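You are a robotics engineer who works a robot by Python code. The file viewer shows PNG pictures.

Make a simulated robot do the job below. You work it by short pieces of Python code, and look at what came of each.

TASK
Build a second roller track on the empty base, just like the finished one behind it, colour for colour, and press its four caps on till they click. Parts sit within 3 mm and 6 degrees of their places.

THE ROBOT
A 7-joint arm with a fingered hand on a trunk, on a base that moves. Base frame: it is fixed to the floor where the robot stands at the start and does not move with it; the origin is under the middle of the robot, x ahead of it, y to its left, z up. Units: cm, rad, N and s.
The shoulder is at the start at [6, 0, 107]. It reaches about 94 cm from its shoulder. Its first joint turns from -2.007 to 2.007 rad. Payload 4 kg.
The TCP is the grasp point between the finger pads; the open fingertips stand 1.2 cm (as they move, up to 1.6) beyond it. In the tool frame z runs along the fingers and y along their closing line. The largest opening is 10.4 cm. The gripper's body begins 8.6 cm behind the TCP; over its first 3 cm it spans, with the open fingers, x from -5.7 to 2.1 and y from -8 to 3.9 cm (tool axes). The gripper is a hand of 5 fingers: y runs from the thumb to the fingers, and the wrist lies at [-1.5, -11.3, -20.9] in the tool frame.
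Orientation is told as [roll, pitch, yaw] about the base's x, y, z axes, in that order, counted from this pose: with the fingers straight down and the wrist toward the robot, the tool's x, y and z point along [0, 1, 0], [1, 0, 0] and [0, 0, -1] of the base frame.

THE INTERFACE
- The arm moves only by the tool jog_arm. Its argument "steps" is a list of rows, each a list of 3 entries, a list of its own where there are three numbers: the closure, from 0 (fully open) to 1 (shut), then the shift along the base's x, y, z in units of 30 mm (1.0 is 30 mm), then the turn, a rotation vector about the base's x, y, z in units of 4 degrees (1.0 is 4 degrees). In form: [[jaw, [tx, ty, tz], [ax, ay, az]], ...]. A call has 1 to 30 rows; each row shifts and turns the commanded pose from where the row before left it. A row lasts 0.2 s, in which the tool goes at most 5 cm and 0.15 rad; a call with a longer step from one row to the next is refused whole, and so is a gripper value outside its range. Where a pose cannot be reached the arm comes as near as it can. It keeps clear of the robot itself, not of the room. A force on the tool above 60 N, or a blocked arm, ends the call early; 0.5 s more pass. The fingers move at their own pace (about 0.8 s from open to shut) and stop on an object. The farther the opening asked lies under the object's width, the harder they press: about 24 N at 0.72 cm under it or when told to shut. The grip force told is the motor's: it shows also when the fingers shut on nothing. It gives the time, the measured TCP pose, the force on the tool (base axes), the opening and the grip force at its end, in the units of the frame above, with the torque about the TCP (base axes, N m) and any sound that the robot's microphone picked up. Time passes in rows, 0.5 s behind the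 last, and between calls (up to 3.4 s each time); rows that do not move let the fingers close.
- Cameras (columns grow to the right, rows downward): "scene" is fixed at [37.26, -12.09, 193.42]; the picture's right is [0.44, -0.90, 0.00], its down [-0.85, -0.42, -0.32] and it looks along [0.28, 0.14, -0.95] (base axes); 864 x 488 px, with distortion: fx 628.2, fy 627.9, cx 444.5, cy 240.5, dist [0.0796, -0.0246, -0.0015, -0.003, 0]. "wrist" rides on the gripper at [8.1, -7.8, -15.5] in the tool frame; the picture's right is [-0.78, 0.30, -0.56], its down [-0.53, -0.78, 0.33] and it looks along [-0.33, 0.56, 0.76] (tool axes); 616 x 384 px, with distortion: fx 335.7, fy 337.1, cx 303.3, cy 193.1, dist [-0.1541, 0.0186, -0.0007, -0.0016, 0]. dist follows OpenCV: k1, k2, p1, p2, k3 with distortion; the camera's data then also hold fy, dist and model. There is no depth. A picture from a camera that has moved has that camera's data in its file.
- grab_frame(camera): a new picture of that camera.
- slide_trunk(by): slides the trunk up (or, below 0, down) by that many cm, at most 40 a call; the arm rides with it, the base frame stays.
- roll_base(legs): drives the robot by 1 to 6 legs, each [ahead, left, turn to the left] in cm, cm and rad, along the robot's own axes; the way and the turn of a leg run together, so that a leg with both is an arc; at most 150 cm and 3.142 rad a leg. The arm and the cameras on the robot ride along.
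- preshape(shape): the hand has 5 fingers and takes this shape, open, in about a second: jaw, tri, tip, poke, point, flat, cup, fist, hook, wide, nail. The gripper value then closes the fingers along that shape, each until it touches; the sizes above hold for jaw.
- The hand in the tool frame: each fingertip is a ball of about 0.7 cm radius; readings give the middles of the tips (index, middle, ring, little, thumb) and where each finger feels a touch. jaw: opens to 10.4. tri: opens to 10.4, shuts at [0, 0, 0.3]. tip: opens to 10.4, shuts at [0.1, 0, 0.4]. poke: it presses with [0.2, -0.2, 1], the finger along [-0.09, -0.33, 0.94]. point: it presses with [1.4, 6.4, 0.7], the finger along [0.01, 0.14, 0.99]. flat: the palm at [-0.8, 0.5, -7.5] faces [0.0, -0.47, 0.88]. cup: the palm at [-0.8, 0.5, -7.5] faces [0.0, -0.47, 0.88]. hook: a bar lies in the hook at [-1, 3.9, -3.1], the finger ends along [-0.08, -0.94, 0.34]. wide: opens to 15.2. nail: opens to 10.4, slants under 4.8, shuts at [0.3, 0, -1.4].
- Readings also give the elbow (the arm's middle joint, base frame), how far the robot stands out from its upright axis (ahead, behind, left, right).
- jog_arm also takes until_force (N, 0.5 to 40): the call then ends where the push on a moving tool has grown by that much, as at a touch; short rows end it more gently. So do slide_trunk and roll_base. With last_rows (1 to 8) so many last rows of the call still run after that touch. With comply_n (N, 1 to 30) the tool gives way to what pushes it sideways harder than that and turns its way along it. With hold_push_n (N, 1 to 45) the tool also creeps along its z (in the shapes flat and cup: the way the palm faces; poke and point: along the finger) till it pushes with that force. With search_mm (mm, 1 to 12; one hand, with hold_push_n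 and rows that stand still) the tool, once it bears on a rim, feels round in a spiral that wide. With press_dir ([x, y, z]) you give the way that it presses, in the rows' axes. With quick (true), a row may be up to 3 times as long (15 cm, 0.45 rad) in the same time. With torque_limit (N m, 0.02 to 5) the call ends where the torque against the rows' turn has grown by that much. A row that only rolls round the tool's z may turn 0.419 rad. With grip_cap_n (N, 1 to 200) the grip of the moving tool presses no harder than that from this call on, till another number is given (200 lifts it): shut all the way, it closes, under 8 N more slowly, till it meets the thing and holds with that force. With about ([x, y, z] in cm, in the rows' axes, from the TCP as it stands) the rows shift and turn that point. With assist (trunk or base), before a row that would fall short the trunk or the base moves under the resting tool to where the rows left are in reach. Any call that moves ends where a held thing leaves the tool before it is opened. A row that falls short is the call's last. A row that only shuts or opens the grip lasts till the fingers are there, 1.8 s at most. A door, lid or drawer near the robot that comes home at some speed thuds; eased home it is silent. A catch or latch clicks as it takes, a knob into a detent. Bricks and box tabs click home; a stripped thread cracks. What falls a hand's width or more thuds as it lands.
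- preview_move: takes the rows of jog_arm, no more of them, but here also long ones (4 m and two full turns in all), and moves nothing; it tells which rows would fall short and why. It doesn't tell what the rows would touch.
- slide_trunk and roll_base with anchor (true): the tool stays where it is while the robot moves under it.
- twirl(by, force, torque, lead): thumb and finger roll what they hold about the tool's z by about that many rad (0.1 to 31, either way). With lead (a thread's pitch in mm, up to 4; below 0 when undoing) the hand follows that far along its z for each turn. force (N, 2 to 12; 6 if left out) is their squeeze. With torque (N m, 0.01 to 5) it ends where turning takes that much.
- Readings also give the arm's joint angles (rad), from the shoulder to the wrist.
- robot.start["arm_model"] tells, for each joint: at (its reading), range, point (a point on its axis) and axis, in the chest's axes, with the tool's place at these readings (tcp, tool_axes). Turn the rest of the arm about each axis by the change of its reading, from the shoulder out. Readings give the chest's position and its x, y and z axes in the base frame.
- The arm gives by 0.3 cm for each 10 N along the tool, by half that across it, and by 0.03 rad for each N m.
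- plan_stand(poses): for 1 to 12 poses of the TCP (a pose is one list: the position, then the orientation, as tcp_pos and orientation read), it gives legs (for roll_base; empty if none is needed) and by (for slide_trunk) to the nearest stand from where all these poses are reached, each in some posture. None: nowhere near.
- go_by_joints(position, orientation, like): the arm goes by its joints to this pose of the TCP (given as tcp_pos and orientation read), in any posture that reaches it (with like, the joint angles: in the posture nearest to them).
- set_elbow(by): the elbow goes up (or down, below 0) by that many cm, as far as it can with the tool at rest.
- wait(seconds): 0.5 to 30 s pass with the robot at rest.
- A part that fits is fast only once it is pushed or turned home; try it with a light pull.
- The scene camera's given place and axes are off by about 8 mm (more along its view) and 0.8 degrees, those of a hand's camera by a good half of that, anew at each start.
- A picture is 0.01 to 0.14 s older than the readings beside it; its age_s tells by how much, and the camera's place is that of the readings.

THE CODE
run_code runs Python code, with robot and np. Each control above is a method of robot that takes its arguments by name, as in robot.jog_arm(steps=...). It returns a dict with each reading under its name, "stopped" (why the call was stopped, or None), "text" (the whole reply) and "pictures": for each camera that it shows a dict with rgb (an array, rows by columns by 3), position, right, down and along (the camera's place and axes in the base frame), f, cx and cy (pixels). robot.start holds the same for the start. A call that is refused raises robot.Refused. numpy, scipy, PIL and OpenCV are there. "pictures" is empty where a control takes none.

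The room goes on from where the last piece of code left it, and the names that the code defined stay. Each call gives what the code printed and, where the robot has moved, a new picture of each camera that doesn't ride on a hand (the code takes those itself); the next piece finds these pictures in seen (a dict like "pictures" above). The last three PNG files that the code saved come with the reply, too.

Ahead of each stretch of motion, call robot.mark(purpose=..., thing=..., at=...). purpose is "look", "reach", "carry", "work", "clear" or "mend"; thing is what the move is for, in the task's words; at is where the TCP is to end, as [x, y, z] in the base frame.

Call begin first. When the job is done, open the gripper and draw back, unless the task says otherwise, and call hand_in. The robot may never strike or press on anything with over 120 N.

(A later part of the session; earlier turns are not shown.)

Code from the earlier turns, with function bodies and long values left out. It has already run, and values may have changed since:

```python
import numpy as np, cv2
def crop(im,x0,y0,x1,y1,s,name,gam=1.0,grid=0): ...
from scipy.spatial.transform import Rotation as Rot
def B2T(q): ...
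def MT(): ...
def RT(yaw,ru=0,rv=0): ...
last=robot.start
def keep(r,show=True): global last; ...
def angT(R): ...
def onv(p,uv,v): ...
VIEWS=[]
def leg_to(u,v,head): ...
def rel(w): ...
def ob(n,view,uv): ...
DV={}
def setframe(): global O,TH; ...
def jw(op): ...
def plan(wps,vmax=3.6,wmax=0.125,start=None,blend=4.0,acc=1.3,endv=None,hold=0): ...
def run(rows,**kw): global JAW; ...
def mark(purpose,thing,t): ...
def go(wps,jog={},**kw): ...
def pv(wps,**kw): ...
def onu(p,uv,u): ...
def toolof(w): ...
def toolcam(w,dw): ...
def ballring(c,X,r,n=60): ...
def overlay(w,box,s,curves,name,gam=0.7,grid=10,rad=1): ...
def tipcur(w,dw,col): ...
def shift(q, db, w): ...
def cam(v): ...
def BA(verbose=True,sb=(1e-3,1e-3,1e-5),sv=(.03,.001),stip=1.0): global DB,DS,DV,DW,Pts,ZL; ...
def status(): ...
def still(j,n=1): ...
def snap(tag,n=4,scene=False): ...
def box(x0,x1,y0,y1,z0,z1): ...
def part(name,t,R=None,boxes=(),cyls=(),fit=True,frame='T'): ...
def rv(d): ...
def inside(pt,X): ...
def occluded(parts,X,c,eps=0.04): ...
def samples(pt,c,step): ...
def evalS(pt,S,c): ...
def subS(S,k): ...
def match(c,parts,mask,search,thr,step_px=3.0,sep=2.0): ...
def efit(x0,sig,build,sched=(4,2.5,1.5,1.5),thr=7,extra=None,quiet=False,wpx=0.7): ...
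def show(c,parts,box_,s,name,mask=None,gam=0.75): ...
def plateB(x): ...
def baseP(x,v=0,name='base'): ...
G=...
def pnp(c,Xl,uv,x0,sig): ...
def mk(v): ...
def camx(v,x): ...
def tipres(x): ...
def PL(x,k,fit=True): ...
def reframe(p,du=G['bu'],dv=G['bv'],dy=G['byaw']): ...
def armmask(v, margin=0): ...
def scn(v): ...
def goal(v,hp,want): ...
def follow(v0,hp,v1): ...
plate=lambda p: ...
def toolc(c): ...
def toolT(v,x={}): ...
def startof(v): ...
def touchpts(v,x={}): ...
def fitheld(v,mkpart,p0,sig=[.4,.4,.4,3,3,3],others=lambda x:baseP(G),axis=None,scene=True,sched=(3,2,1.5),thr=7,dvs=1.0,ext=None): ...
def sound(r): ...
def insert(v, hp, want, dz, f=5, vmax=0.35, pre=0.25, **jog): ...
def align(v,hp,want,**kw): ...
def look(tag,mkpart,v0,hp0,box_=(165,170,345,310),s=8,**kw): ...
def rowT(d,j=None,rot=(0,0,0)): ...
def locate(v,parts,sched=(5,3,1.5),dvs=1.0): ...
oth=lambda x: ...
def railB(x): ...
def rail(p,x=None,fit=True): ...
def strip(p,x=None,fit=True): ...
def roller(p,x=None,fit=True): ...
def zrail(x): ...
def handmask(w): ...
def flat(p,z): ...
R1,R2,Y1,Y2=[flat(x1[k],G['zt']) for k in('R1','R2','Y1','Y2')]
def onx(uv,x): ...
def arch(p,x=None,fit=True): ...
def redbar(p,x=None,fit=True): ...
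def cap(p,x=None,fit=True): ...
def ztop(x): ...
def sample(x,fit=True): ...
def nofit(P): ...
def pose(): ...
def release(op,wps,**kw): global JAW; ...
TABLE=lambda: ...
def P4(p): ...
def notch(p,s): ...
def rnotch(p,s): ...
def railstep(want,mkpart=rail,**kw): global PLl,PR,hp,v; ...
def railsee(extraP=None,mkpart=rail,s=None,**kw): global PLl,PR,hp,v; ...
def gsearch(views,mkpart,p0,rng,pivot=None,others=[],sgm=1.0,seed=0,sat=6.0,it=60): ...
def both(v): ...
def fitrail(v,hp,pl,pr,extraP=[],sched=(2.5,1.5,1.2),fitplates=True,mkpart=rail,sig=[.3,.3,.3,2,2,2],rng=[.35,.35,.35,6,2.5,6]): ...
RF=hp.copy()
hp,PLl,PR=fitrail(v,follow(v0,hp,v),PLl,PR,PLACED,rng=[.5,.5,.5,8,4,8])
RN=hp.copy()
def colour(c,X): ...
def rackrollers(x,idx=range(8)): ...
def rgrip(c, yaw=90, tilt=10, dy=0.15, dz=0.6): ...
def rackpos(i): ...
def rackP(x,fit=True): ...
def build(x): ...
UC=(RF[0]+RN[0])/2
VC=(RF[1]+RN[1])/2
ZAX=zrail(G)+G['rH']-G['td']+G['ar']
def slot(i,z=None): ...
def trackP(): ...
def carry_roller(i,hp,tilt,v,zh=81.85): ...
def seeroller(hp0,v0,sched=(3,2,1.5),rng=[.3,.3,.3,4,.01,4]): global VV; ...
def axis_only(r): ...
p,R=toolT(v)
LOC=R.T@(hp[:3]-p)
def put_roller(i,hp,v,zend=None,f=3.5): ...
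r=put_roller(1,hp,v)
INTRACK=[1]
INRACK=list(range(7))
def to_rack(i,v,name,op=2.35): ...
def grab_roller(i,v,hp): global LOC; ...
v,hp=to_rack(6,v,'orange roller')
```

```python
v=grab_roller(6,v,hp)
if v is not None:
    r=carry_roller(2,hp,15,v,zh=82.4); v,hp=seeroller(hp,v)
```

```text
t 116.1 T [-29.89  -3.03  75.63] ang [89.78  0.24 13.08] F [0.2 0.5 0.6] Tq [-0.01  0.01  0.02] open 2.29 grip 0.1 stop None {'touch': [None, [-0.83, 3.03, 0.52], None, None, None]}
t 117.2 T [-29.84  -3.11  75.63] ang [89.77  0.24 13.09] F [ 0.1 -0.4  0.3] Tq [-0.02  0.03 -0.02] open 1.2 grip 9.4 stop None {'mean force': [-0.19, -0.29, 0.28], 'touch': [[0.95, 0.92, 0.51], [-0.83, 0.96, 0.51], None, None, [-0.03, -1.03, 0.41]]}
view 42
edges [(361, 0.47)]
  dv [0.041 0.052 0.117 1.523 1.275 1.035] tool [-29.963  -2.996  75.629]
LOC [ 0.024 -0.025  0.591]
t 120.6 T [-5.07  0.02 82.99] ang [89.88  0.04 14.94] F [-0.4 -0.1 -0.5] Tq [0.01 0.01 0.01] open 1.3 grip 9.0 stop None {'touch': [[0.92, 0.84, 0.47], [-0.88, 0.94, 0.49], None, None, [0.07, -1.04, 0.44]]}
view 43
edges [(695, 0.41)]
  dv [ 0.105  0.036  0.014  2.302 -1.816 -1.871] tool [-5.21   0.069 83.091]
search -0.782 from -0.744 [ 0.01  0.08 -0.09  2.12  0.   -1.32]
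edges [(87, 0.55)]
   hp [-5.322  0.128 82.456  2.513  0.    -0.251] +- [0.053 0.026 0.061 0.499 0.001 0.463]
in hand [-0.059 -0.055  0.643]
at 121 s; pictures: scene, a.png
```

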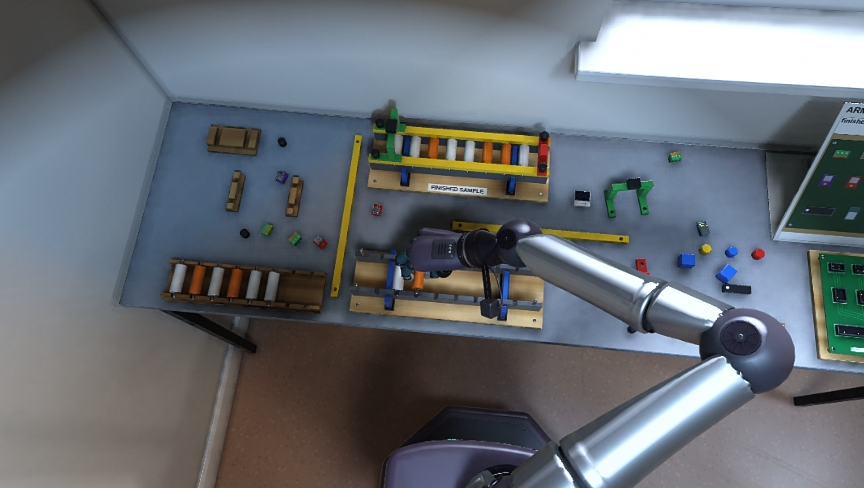

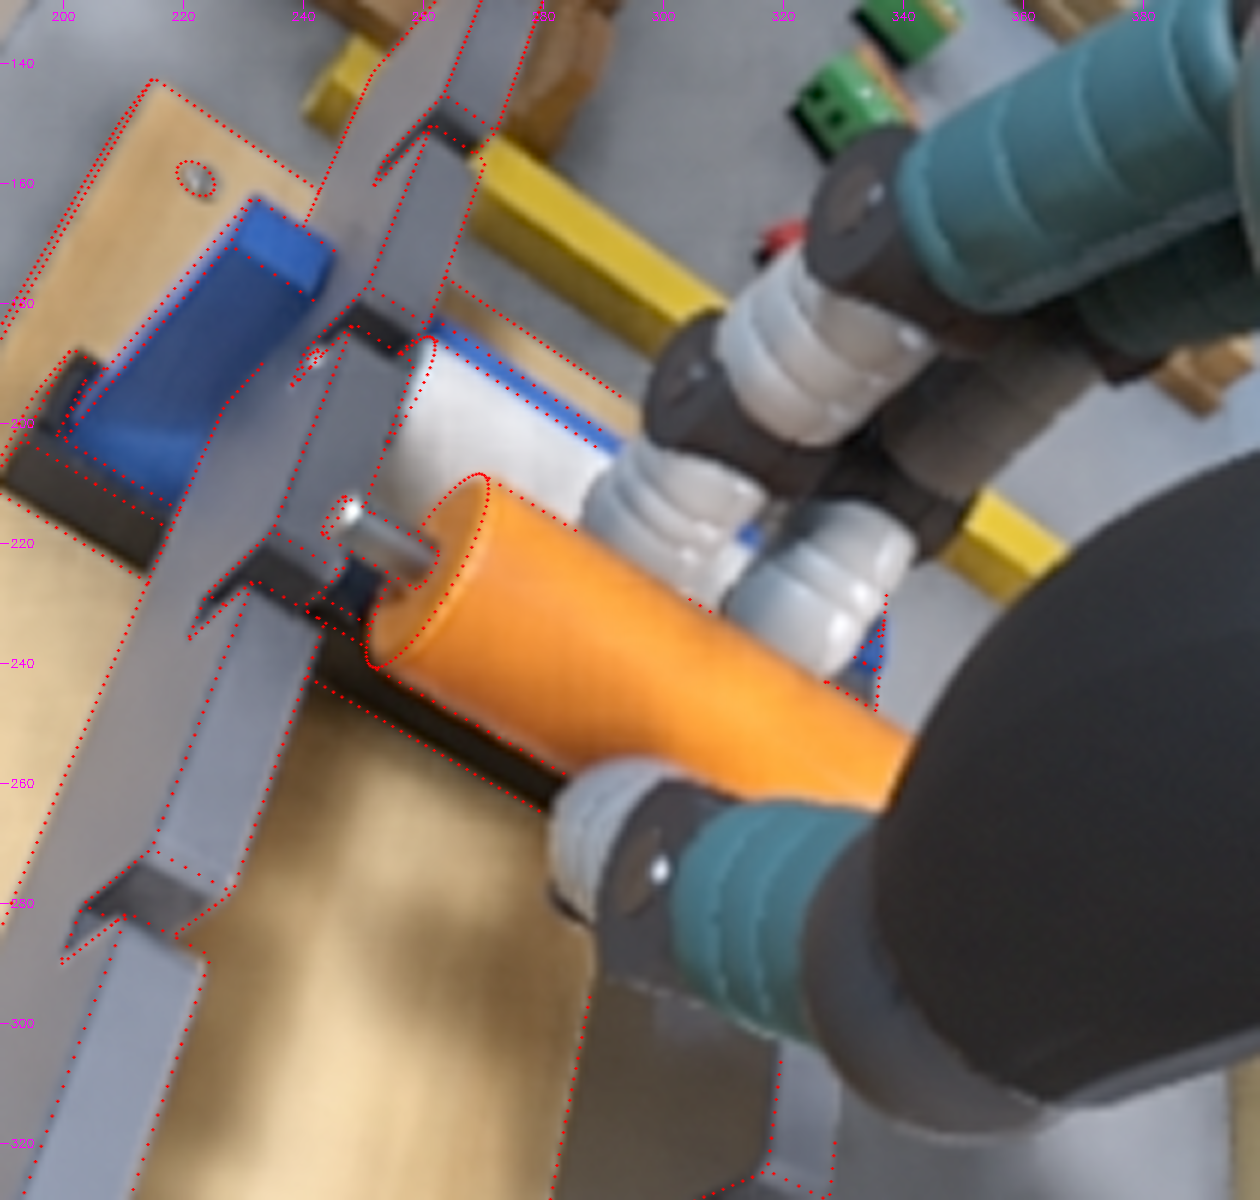

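```python
def fitroller(v,h):
    global VV
    stat=trackP(); tp=np.array(touchpts(v)); pT,RTl=toolT(v); want=pT+RTl@LOC; a0=axis_only(np.degrees(Rot.from_matrix(RTl@(MT()@RT(90)).T).as_rotvec()))
    h=np.r_[want,a0]; h=gsearch([(cam(v),mk(v),1)],roller,h,[.3,.3,.3,1.5,.01,4],others=stat,it=30); h[3:]=axis_only(h[3:])
    def extra(x):
        p=x['hp']; a=rv(p[3:])@[0,1,0]; r=[(RTl.T@(p[:3]-want))/[0.1,0.1,0.08],[(p[3]-a0[0])/0.4,(p[5]-a0[2])/1.5]]
        if len(tp)==3:
            d=tp-p[:3]; d=np.linalg.norm(d-np.outer(d@a,a),axis=1); r.append([((d[0]+d[1])/2-d[2])/0.12])
        return np.concatenate(r)
    x=efit({'hp':h},{'hp':[.3,.3,.3,4,.001,4]},lambda x:[(cam(v),nofit(trackP())+[roller(x['hp'])],mk(v))],sched=(2,1.5),extra=extra,thr=6)
    h=x['hp']; print('in hand',RTl.T@(h[:3]-pT)); VV=stat+[roller(h)]
    show(cam(v),VV,(190,130,400,330),4,'a.png',mk(v),0.7); return h
def seeroller(hp0=None,v0=None):
    snap('ro',4,False); v=len(VIEWS)-1; pT,RTl=toolT(v)
    locate(v,trackP()+nofit([roller(np.r_[pT+RTl@LOC,0,0,0])]),sched=(5,3,1.5)); return v,fitroller(v,None)
hp=fitroller(v,hp)
r=put_roller(2,hp,v); v,hp=seeroller()
```

```text
search -0.779 from -0.734 [-0.    0.08 -0.12  1.07 -0.   -0.34]
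edges [(83, 0.51)]
   hp [-5.297  0.09  82.466  0.617  0.     0.297] +- [0.042 0.021 0.046 0.324 0.001 0.423]
in hand [-0.02  -0.076  0.627]
t 122.6 T [-5.31 -0.07 80.59] ang [89.68 -0.54 14.92] F [-0.1 -0.2  0.4] Tq [-0.   -0.04 -0.01] open 1.29 grip 8.8 stop None {'touch': [[0.89, 0.87, 0.45], [-0.73, 0.91, 0.49], None, None, [-0.01, -1.02, 0.43]]}
[]
view 44
edges [(720, 0.47)]
  dv [-0.032  0.037  0.033  2.396 -2.078 -0.047] tool [-5.391  0.03  80.613]
search -0.8 from -0.784 [-0.02  0.06 -0.08  0.8  -0.   -0.19]
edges [(40, 0.38)]
   hp [-5.503 -0.016 79.99  -0.489  0.     0.87 ] +- [0.043 0.028 0.046 0.376 0.001 0.54 ]
in hand [ 0.041 -0.052  0.632]
at 123 s; pictures: scene, a.png
```

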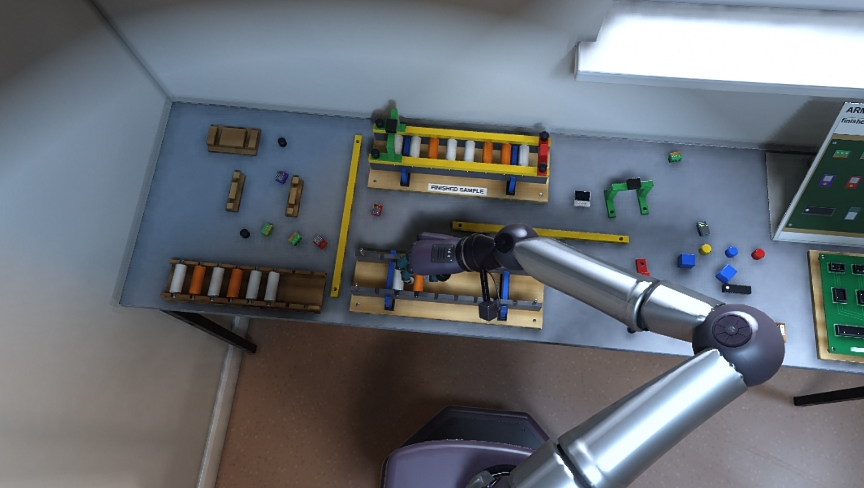

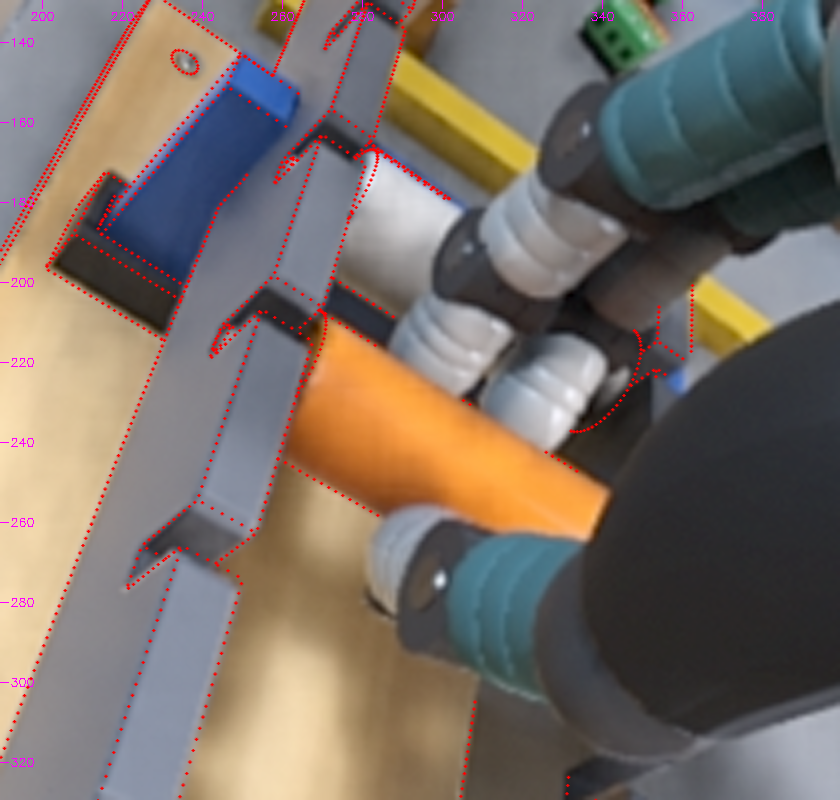

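```python
def cycle(prev,i,j,name,tilt=15,op=2.3):
    global v,hp
    INTRACK.append(prev)
    v,hp=to_rack(i,v,name,op)
    if np.linalg.norm(hp[:3]-rackpos(i))>0.25: print('ROLLER OFF'); return
    vv=grab_roller(i,v,hp)
    if vv is None: return
    v=vv; carry_roller(j,hp,tilt,v,zh=82.4); v,hp=seeroller()
    if np.linalg.norm(hp[:3]-slot(j,82.4))>0.6 or sum(t is not None for t in last['touch'])<3: print('CARRY OFF'); return
    put_roller(j,hp,v); v,hp=seeroller(); print('result',hp[:3]-slot(j))
cycle(2,5,3,'white roller')
```

```text
t 126.8 T [-33.39  -3.11  77.61] ang [90.01  0.18 13.02] F [-0.1  0.6 -0.1] Tq [-0.02 -0.   -0.01] open 2.1 grip 0.0 stop None {}
view 45
edges [(330, 0.66)]
  dv [ 0.049  0.068  0.037  1.083  0.266 -0.518] tool [-33.408  -3.081  77.634]
edges [(83, 0.32)]
   p [-33.599  -3.007  75.045   0.     -0.      0.509] +- [0.018 0.014 0.019 0.001 0.001 0.305]
colour [118. 115. 111.] white
t 128.3 T [-33.5   -2.97  75.61] ang [89.95 -0.45 13.47] F [1.4 0.  1.9] Tq [0.03 0.05 0.  ] open 2.1 grip 0.0 stop None {'touch': [None, [-0.83, 3.02, 0.59], None, None, None]}
t 129.6 T [-33.48  -3.01  75.55] ang [89.93 -0.45 13.45] F [ 0.   0.3 -0.3] Tq [ 0.01  0.01 -0.03] open 1.46 grip 9.2 stop None {'mean force': [0.01, 0.31, 0.53], 'touch': [[0.9, 0.93, 0.44], [-0.92, 0.81, 0.28], None, None, [-0.01, -1.1, 0.33]]}
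view 46
edges [(324, 0.47)]
  dv [ 0.033  0.062  0.005  1.102  0.768 -0.173] tool [-33.549  -2.976  75.551]
LOC [ 0.026 -0.068  0.504]
t 133.2 T [-1.69 -0.02 82.96] ang [90.21  0.38 14.84] F [-0.3 -0.1 -1.1] Tq [-0.02 -0.02  0.01] open 1.5 grip 8.9 stop None {'touch': [[0.81, 0.9, 0.35], [-0.97, 0.86, 0.46], None, None, [-0.05, -1.12, 0.4]]}
view 47
edges [(728, 0.4)]
  dv [ 0.012 -0.072 -0.035  3.855 -2.992 -1.898] tool [-1.713  0.043 83.02 ]
search -0.817 from -0.743 [-0.04  0.16 -0.06  0.46 -0.    0.01]
edges [(82, 0.44)]
   hp [-1.747  0.116 82.535  0.563 -0.     0.645] +- [0.042 0.021 0.046 0.316 0.001 0.394]
in hand [-0.069 -0.091  0.478]
t 135.2 T [-1.69 -0.18 80.47] ang [89.56 -0.01 14.95] F [-0.5  0.1  0.4] Tq [ 0.02  0.02 -0.03] open 1.5 grip 9.2 stop None {'touch': [[0.91, 0.93, 0.31], [-0.94, 0.99, 0.35], None, None, [-0.06, -1.14, 0.32]]}
[]
view 48
edges [(834, 0.54)]
  dv [ 0.065  0.047  0.07   3.089 -1.611 -0.014] tool [-1.787 -0.052 80.477]
search -0.797 from -0.767 [ 0.03  0.09  0.    0.03  0.   -3.12]
edges [(33, 0.25)]
   hp [-1.849 -0.07  79.982 -0.029  0.    -0.178] +- [0.043 0.029 0.046 0.375 0.001 0.55 ]
in hand [ 0.017 -0.068  0.494]
result [ 0.007 -0.093 -0.042]
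at 135 s; pictures: scene, b.png, a.png
```

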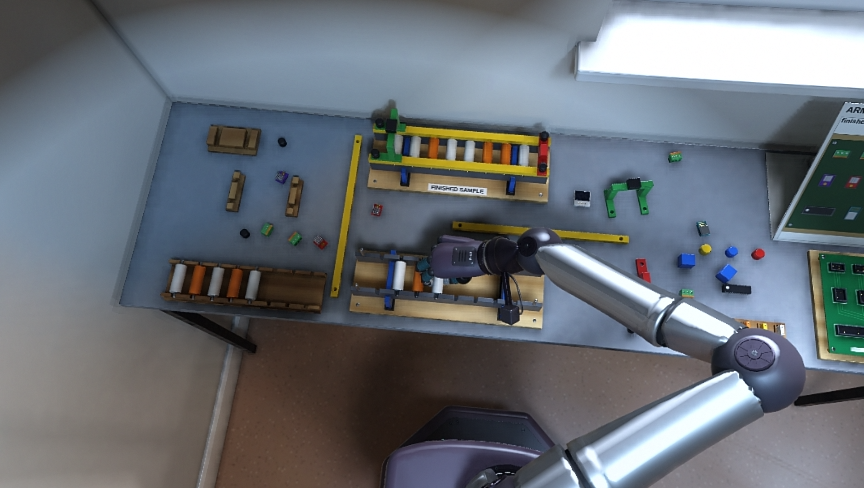

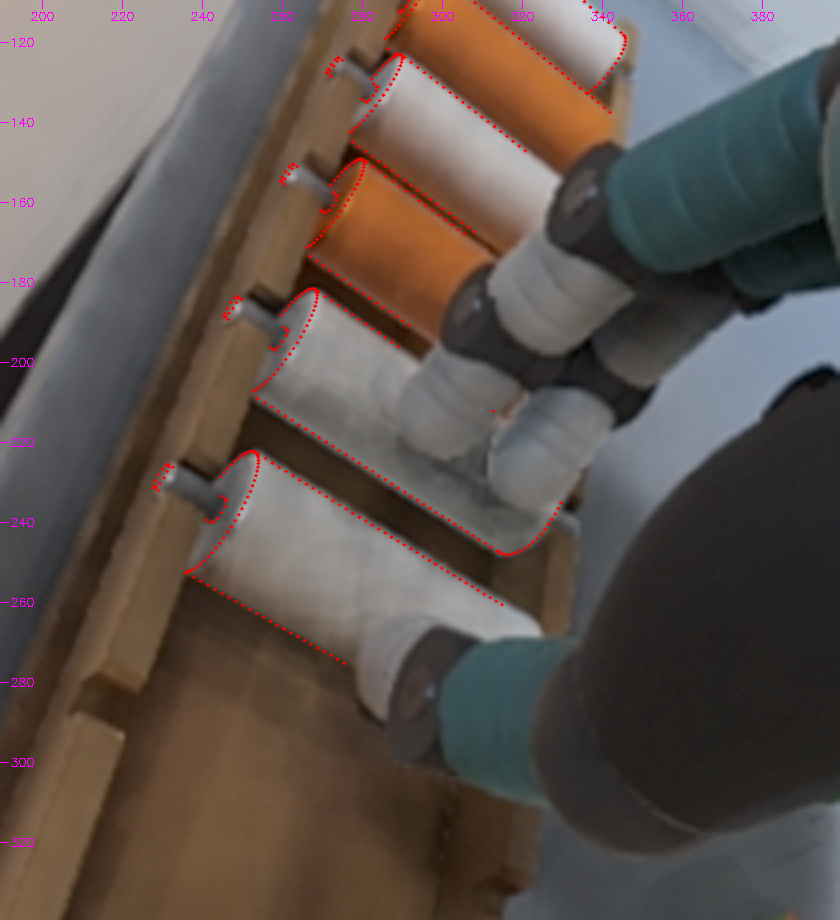

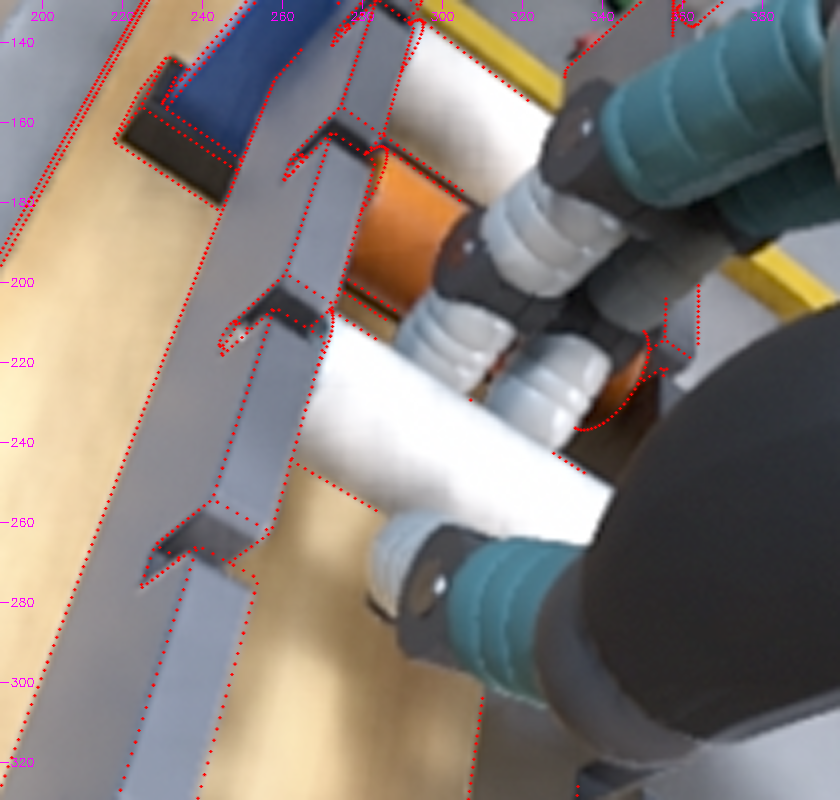

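```python
cycle(3,4,4,'white roller')
```

```text
t 139.8 T [-36.95  -3.05  77.53] ang [90.29  0.07 12.97] F [ 0.  -0.5 -0.4] Tq [-0.02 -0.02 -0.02] open 2.28 grip 0.0 stop None {}
view 49
edges [(279, 0.72)]
  dv [ 0.044 -0.003 -0.109 -0.936 -0.502 -1.136] tool [-36.945  -3.079  77.636]
edges [(85, 0.32)]
   p [-37.182  -3.015  75.043   0.     -0.      0.137] +- [0.018 0.014 0.019 0.001 0.001 0.302]
colour [133. 129. 126.] white
t 141.4 T [-37.19  -3.09  75.67] ang [89.69  0.14 13.  ] F [ 0.9 -0.5  1.4] Tq [0.   0.01 0.06] open 2.28 grip 0.1 stop None {'touch': [None, [-0.82, 3.04, 0.52], None, None, None]}
t 143.0 T [-37.14  -3.06  75.57] ang [89.7   0.13 12.91] F [-0.3  0.  -0.2] Tq [ 0.02 -0.01 -0.04] open 1.54 grip 9.3 stop None {'mean force': [-0.06, -0.1, 0.33], 'touch': [[0.87, 0.94, 0.39], [-0.87, 0.93, 0.31], None, None, [0.03, -1.12, 0.3]]}
view 50
edges [(268, 0.55)]
  dv [ 0.016  0.147 -0.091  0.962  0.284 -0.706] tool [-37.095  -3.024  75.569]
LOC [-0.008 -0.032  0.533]
t 147.3 T [ 2.03 -0.   82.96] ang [90.33 -0.33 15.08] F [ 0.3 -0.6  0.3] Tq [ 0.04  0.02 -0.01] open 1.54 grip 8.8 stop None {'touch': [[0.87, 0.91, 0.44], [-0.87, 0.89, 0.35], None, None, [-0.01, -0.94, 0.33]]}
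view 51
edges [(737, 0.44)]
  dv [ 0.004 -0.062 -0.092  1.396 -1.552 -1.122] tool [ 1.952  0.049 83.046]
search -0.739 from -0.712 [-0.07  0.12 -0.13  0.71 -0.   -0.95]
edges [(82, 0.78)]
   hp [ 1.83   0.113 82.489  0.067 -0.    -0.021] +- [0.043 0.021 0.05  0.34  0.001 0.501]
in hand [-0.067 -0.028  0.569]
t 149.8 T [ 1.81 -0.11 80.37] ang [90.25 -0.28 15.03] F [0.2 0.2 0.4] Tq [ 0.01 -0.01 -0.04] open 1.43 grip 8.8 stop None {'touch': [[0.9, 0.91, 0.36], [-0.87, 0.88, 0.35], None, None, [0.08, -1.1, 0.33]]}
[]
view 52
edges [(831, 0.55)]
  dv [ 0.018  0.006 -0.093  1.049 -4.422 -0.02 ] tool [ 1.826 -0.051 80.494]
search -0.808 from -0.786 [ 0.02  0.07 -0.02  0.89  0.   -0.25]
edges [(35, 0.27)]
   hp [ 1.744 -0.101 79.976  0.034  0.     0.881] +- [0.043 0.029 0.046 0.376 0.001 0.548]
in hand [ 0.049 -0.055  0.522]
result [-0.001 -0.124 -0.048]
at 150 s; pictures: scene, b.png, a.png
```

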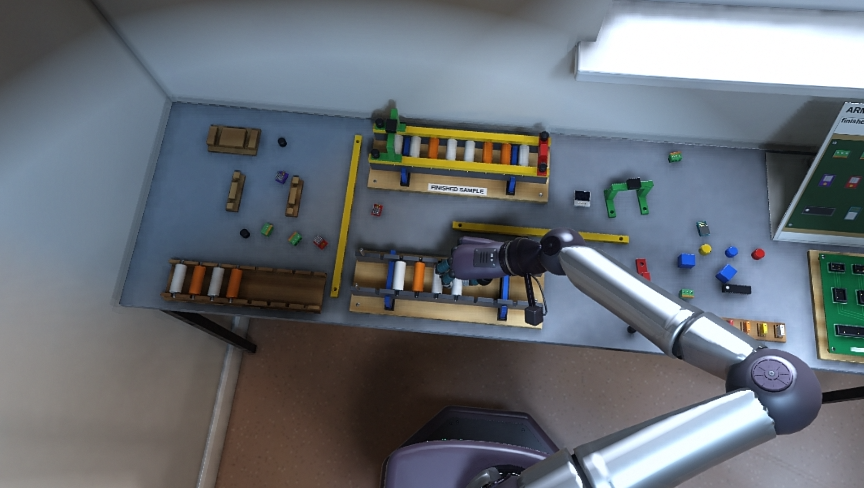

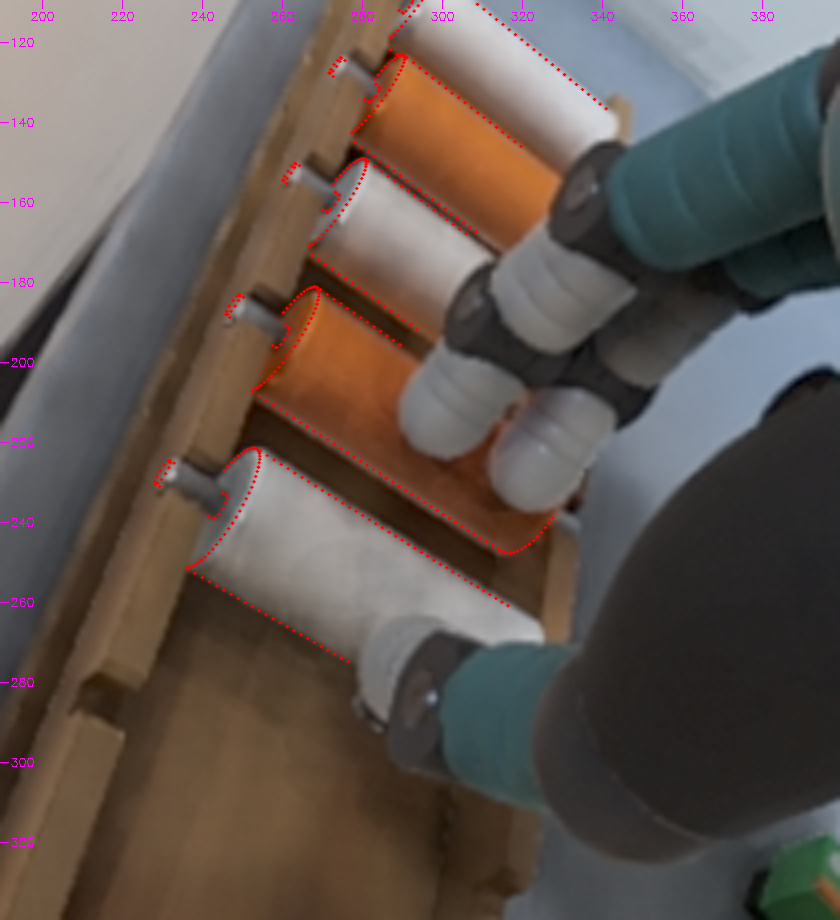

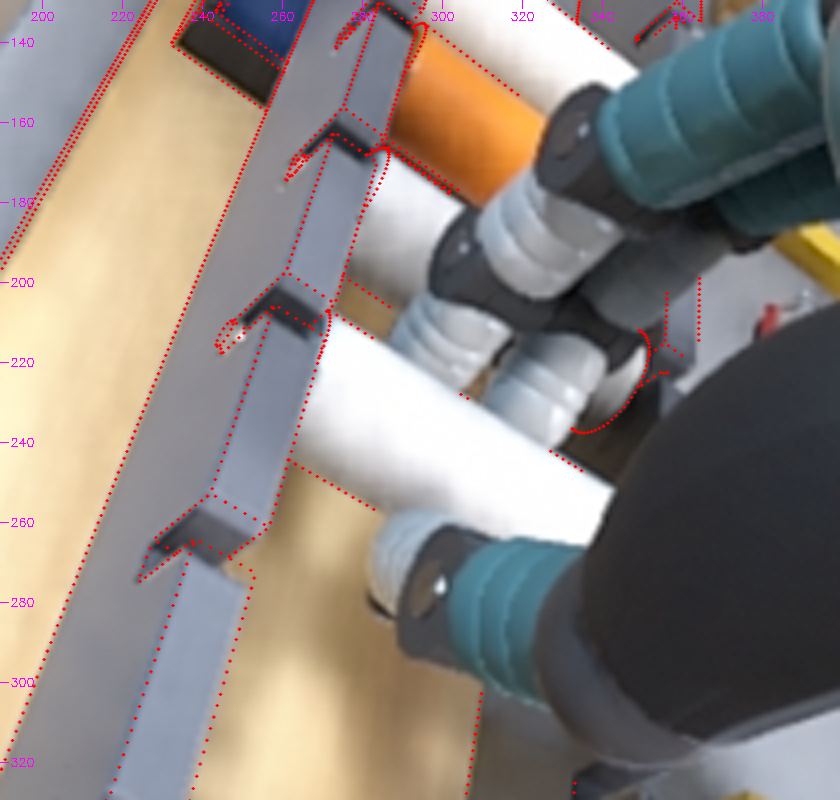

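```python
def put_roller(i,hp,v,zend=None,f=3.5):
    s=slot(i)+[0,0.07,0]; w1=np.r_[s[:2],max(hp[2]-0.45,81.5),0,0,0]; t1,R=goal(v,hp,w1); t2=t1+[0,0,(ZAX-0.04 if zend is None else zend)-w1[2]]
    rows=plan([(t1,R,None)],start=startof(v),vmax=0.5,wmax=0.03,acc=0.5)
    n=int(np.ceil((t1[2]-t2[2])/0.36)); rows+=[rowT((0,0,(t2[2]-t1[2])/n))]*n
    r=run(rows,until_force=f); print(sound(r)); return r
cycle(4,3,5,'orange roller')
```

```text
t 155.6 T [-40.79  -3.09  77.48] ang [90.   -0.35 13.1 ] F [ 0.1 -0.1 -0.8] Tq [ 0.01 -0.01 -0.01] open 2.11 grip 0.1 stop None {}
view 53
edges [(238, 0.87)]
  dv [ 0.022  0.053 -0.093 -1.161 -1.06  -0.802] tool [-40.696  -3.063  77.6  ]
edges [(77, 0.37)]
   p [-40.807  -2.993  75.046   0.     -0.      0.106] +- [0.019 0.016 0.019 0.001 0.001 0.338]
colour [137.  58.  20.] orange
t 157.3 T [-40.62  -3.04  75.58] ang [90.05  0.25 12.6 ] F [ 0.3 -0.2  1.4] Tq [0.02 0.   0.  ] open 2.38 grip 0.0 stop None {'touch': [None, None, None, None, [0.26, -2.31, 1.19]]}
t 158.9 T [-40.63  -3.05  75.54] ang [89.98  0.32 12.59] F [-0.2 -0.2 -0.7] Tq [ 0.03 -0.01 -0.02] open 1.62 grip 9.1 stop None {'mean force': [0.05, -0.04, 0.03], 'touch': [[0.81, 1.07, 0.39], [-0.88, 1.01, 0.32], None, None, [-0.03, -1.0, 0.31]]}
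view 54
edges [(221, 0.63)]
  dv [-0.025  0.04   0.008 -0.288  1.273  0.096] tool [-40.705  -2.996  75.519]
LOC [-0.001 -0.003  0.484]
t 164.0 T [ 5.53 -0.03 82.91] ang [90.11 -0.12 15.22] F [-0.   0.4  0.3] Tq [-0.03 -0.04 -0.02] open 1.62 grip 9.1 stop None {'touch': [[0.87, 1.06, 0.42], [-0.9, 1.05, 0.29], None, None, [0.02, -0.95, 0.34]]}
view 55
edges [(847, 0.51)]
  dv [-0.06   0.036  0.029 -0.071 -2.246  0.352] tool [ 5.435  0.013 82.923]
search -0.763 from -0.749 [-0.1   0.1  -0.09  0.75 -0.   -2.26]
edges [(83, 0.5)]
   hp [ 5.259  0.043 82.421  0.578 -0.    -0.39 ] +- [0.042 0.021 0.045 0.321 0.001 0.423]
in hand [-0.03   0.037  0.531]
t 166.2 T [ 5.59  0.04 80.51] ang [90.06 -0.63 15.16] F [-0.5  0.2 -0.5] Tq [-0.02  0.02 -0.04] open 1.61 grip 8.8 stop None {'touch': [[1.05, 1.04, 0.39], [-0.93, 0.99, 0.28], None, None, [-0.08, -0.94, 0.31]]}
[]
view 56
edges [(926, 0.57)]
  dv [-0.018  0.122 -0.123  0.165 -5.207  1.011] tool [ 5.687  0.098 80.582]
search -0.822 from -0.817 [-0.12  0.07 -0.1   1.07  0.    0.15]
edges [(46, 0.31)]
   hp [ 5.501  0.088 80.093 -0.23   0.     0.286] +- [0.043 0.024 0.045 0.358 0.001 0.555]
in hand [0.006 0.05  0.521]
result [0.157 0.065 0.068]
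at 166 s; pictures: scene, b.png, a.png
```

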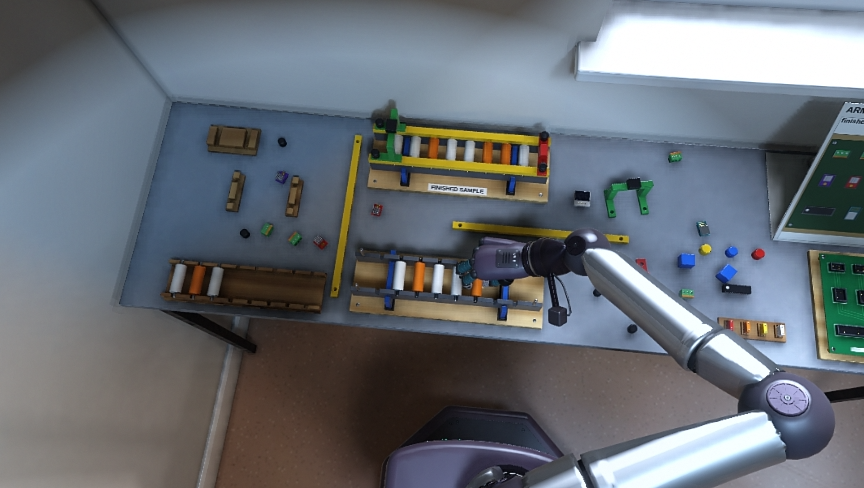

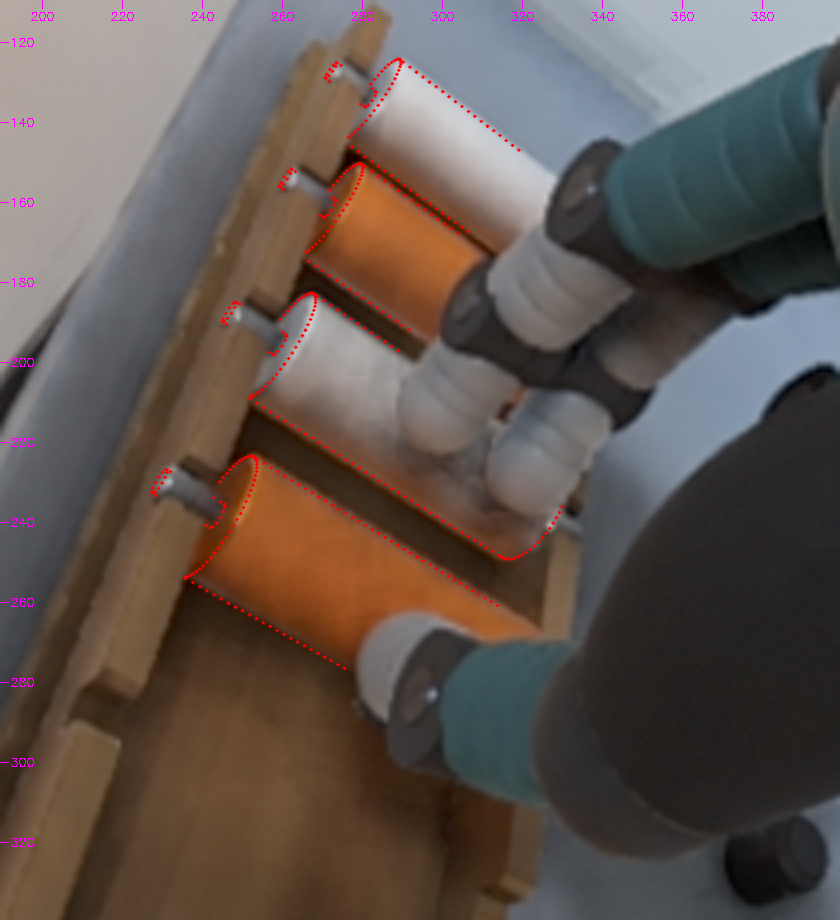

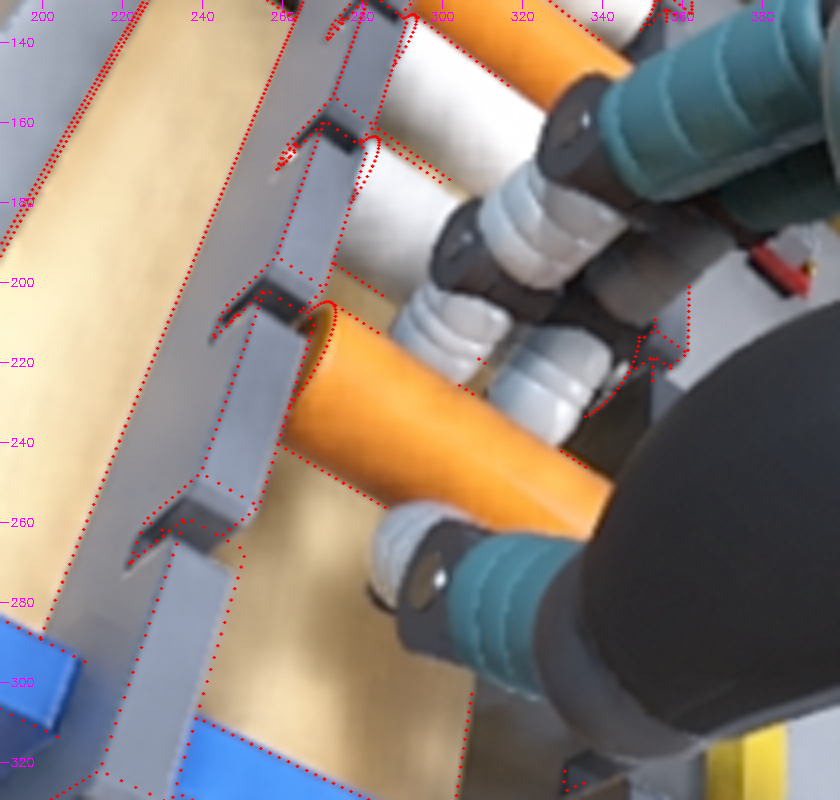

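```python
def locate_track(v,extraP=[],sched=(5,3,1.5),more=[]):
    global RF,RN,UC,PLl,PR
    k='_dv%d'%v
    def parts(x):
        rf=RF.copy(); rn=RN.copy(); rf[0]=x['uf']; rn[0]=x['un']; uc=(x['uf']+x['un'])/2
        pl=PLl.copy(); pl[4]=x['ll']; pr=PR.copy(); pr[4]=x['lr']
        return baseP(G)+[plate(pl),plate(pr),rail(rf),rail(rn)]+nofit([roller(np.r_[uc+(i-3.5)*3.6,VC,ZAX,0,0,0]) for i in INTRACK])+extraP
    sc_='scene' in VIEWS[v]; am=armmask(v) if sc_ else None
    def build(x):
        P=parts(x)+more; return [(camx(v,x),P,mk(v))]+([(scn(v),P,am,0.8)] if sc_ else [])
    x=efit({k:np.zeros(6),'uf':RF[0],'un':RN[0],'ll':PLl[4],'lr':PR[4]},{k:[.08,.08,.08,.002,.002,.002],'uf':.15,'un':.15,'ll':1.5,'lr':1.5},build,sched=sched,quiet=True)
    DV[v]=x[k]; RF[0]=x['uf']; RN[0]=x['un']; UC=(RF[0]+RN[0])/2; PLl[4]=x['ll']; PR[4]=x['lr']
    print('  rails u %.2f %.2f lean %.1f %.1f'%(RF[0],RN[0],PLl[4],PR[4]),'dv',(DV[v]*[1,1,1,1000,1000,1000]).round(2),'tool',toolT(v)[0])
def seeroller(hp0=None,v0=None):
    snap('ro',4,True); v=len(VIEWS)-1; pT,RTl=toolT(v)
    locate_track(v,nofit([roller(np.r_[pT+RTl@LOC,0,0,0])])); return v,fitroller(v,None)
v,hp=seeroller(); print(hp[:3]-slot(5))
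INTRACK.append(5)
v,hp=to_rack(2,v,'white roller',2.3)
vv=grab_roller(2,v,hp)
if vv is not None:
    v=vv; carry_roller(0,hp,3,v,zh=82.4); v,hp=seeroller(); crop(VIEWS[v],200,60,500,330,4,'c.png',0.7,20)
```

```text
view 57
  rails u -0.14 -0.03 lean -0.4 -0.7 dv [-0.01  0.03  0.05  1.12 -4.81  2.15] tool [ 5.514  0.124 80.523]
search -0.824 from -0.82 [-0.09  0.05 -0.09  0.99  0.   -0.25]
edges [(49, 0.31)]
   hp [ 5.332  0.115 80.035 -0.169  0.     0.221] +- [0.043 0.024 0.045 0.355 0.001 0.542]
in hand [0.005 0.048 0.518]
[0.017 0.092 0.011]
t 172.1 T [-44.1   -3.13  77.55] ang [90.21 -0.31 13.09] F [0.7 0.1 0. ] Tq [-0.02  0.01 -0.01] open 2.37 grip 0.0 stop None {}
view 58
edges [(216, 0.7)]
  dv [ 0.046  0.049 -0.17  -1.998 -1.119 -0.345] tool [-44.015  -3.167  77.676]
edges [(84, 0.35)]
   p [-44.388  -3.018  75.043   0.     -0.      0.125] +- [0.018 0.014 0.019 0.001 0.001 0.304]
colour [144. 138. 135.] white
t 173.5 T [-44.35  -3.09  75.71] ang [90.31 -0.27 12.63] F [ 1.  -0.3  1.5] Tq [ 0.    0.06 -0.04] open 2.37 grip 0.0 stop None {'touch': [None, [-0.85, 2.83, 0.55], None, None, None]}
t 174.6 T [-44.31  -3.05  75.55] ang [90.24 -0.37 12.58] F [-0.2  0.2 -0.7] Tq [0.01 0.02 0.  ] open 1.44 grip 9.1 stop None {'mean force': [0.14, -0.42, 0.48], 'touch': [[0.88, 0.78, 0.39], [-0.79, 0.86, 0.44], None, None, [0.07, -1.12, 0.41]]}
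view 59
edges [(278, 0.54)]
  dv [ 0.05   0.006 -0.062 -0.979  0.36  -0.866] tool [-44.355  -3.008  75.635]
LOC [ 0.005 -0.098  0.585]
t 178.1 T [-12.68   0.07  82.95] ang [89.89  0.33  3.05] F [-0.6  0.5 -0.3] Tq [-0.02  0.02  0.01] open 1.44 grip 9.3 stop None {'touch': [[0.91, 0.8, 0.45], [-0.95, 0.94, 0.29], None, None, [0.01, -1.11, 0.33]]}
view 60
  rails u -0.06 -0.03 lean -0.3 -0.4 dv [ 0.09 -0.04 -0.04  1.03 -1.95  0.52] tool [-12.734   0.126  83.056]
search -0.797 from -0.768 [-0.04  0.08 -0.11  1.01  0.    0.67]
edges [(88, 0.6)]
   hp [-12.668   0.161  82.447   1.03    0.      0.816] +- [0.032 0.021 0.053 0.337 0.001 0.352]
in hand [-0.031 -0.098  0.605]
at 178 s; pictures: scene, b.png, a.png, c.png
```

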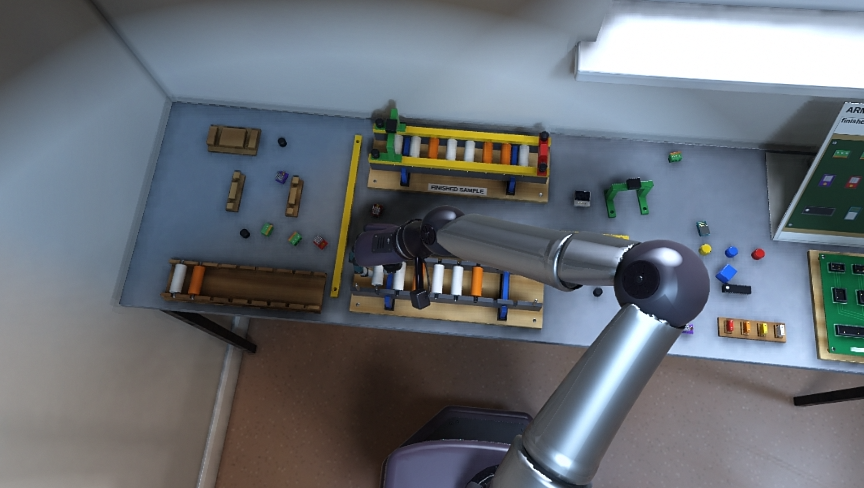

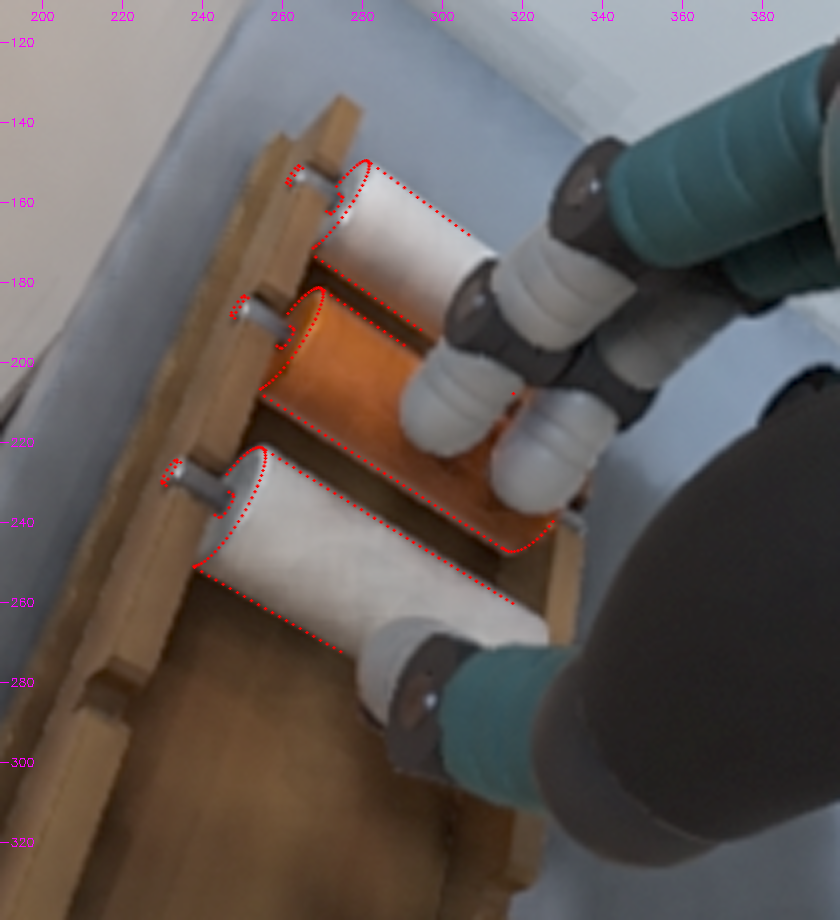

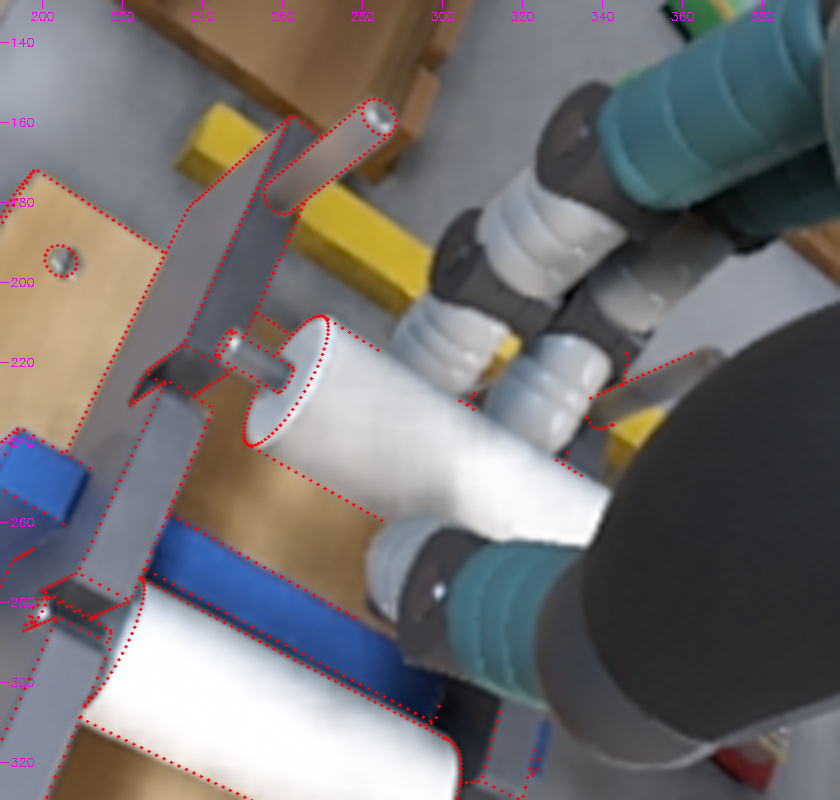

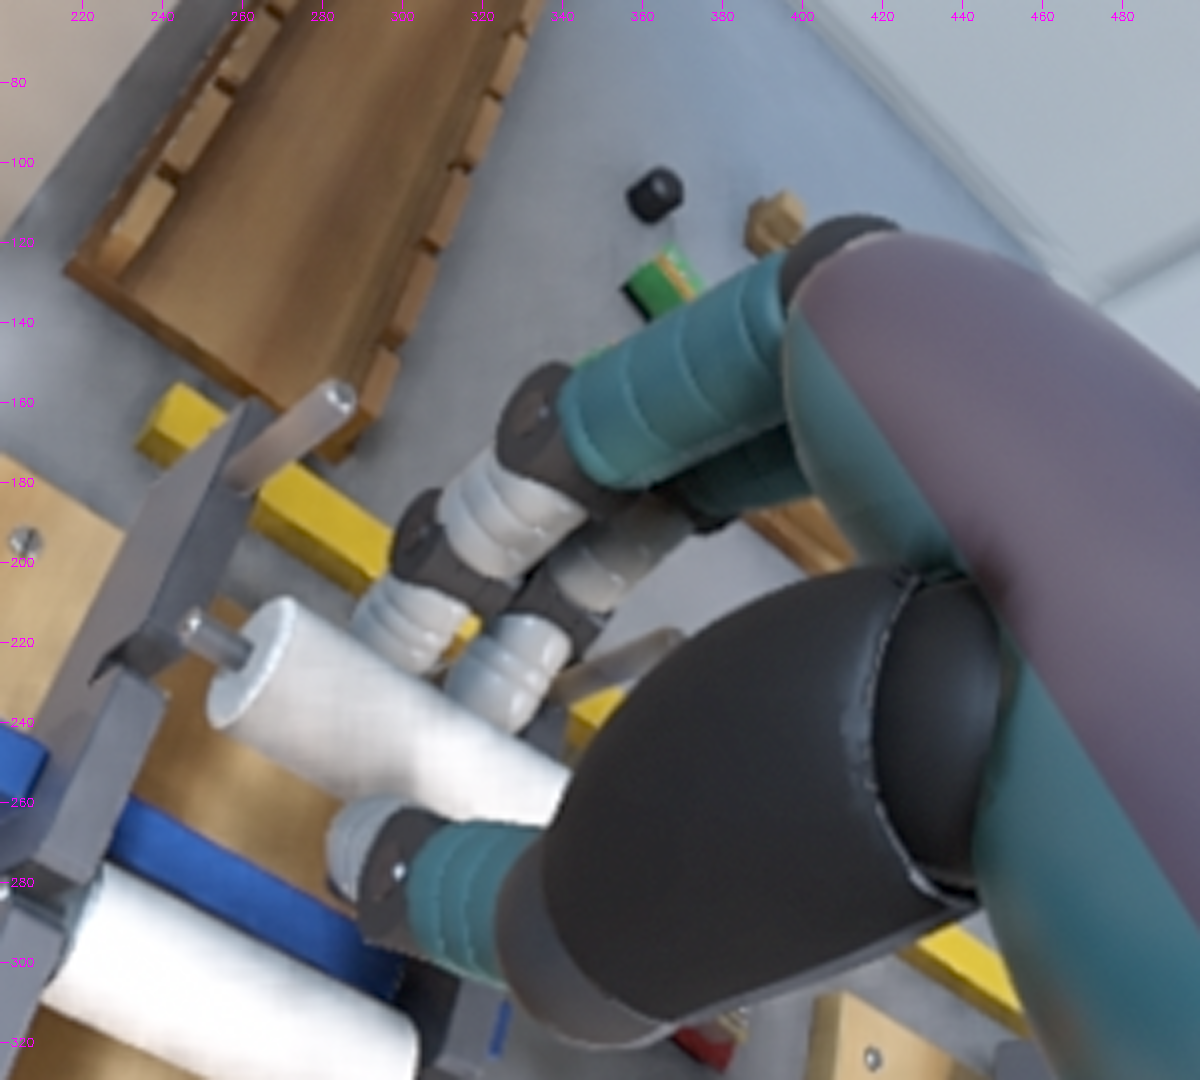

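```python
put_roller(0,hp,v,zend=ZAX+0.5,f=3); v,hp=seeroller(); print('result',hp[:3]-slot(0))
```

```text
t 179.9 T [-12.7   -0.03  81.02] ang [89.11 -0.56  2.83] F [ 0.   0.1 -0.5] Tq [ 0.   -0.02  0.  ] open 1.5 grip 9.0 stop None {'touch': [[0.87, 0.79, 0.43], [-0.92, 0.83, 0.27], None, None, [-0.04, -1.03, 0.28]]}
[]
view 61
  rails u -0.06 -0.04 lean -0.5 -0.6 dv [ 0.14 -0.02 -0.04  0.68 -3.08 -1.52] tool [-12.763   0.11   81.161]
search -0.771 from -0.742 [ 0.03  0.09 -0.03  0.78 -0.   -2.02]
edges [(69, 0.39)]
   hp [-12.679   0.132  80.566  -0.225  -0.     -1.361] +- [0.033 0.022 0.053 0.355 0.001 0.407]
in hand [-0.029 -0.112  0.589]
result [-0.031  0.108  0.542]
at 180 s; pictures: scene, a.png
```

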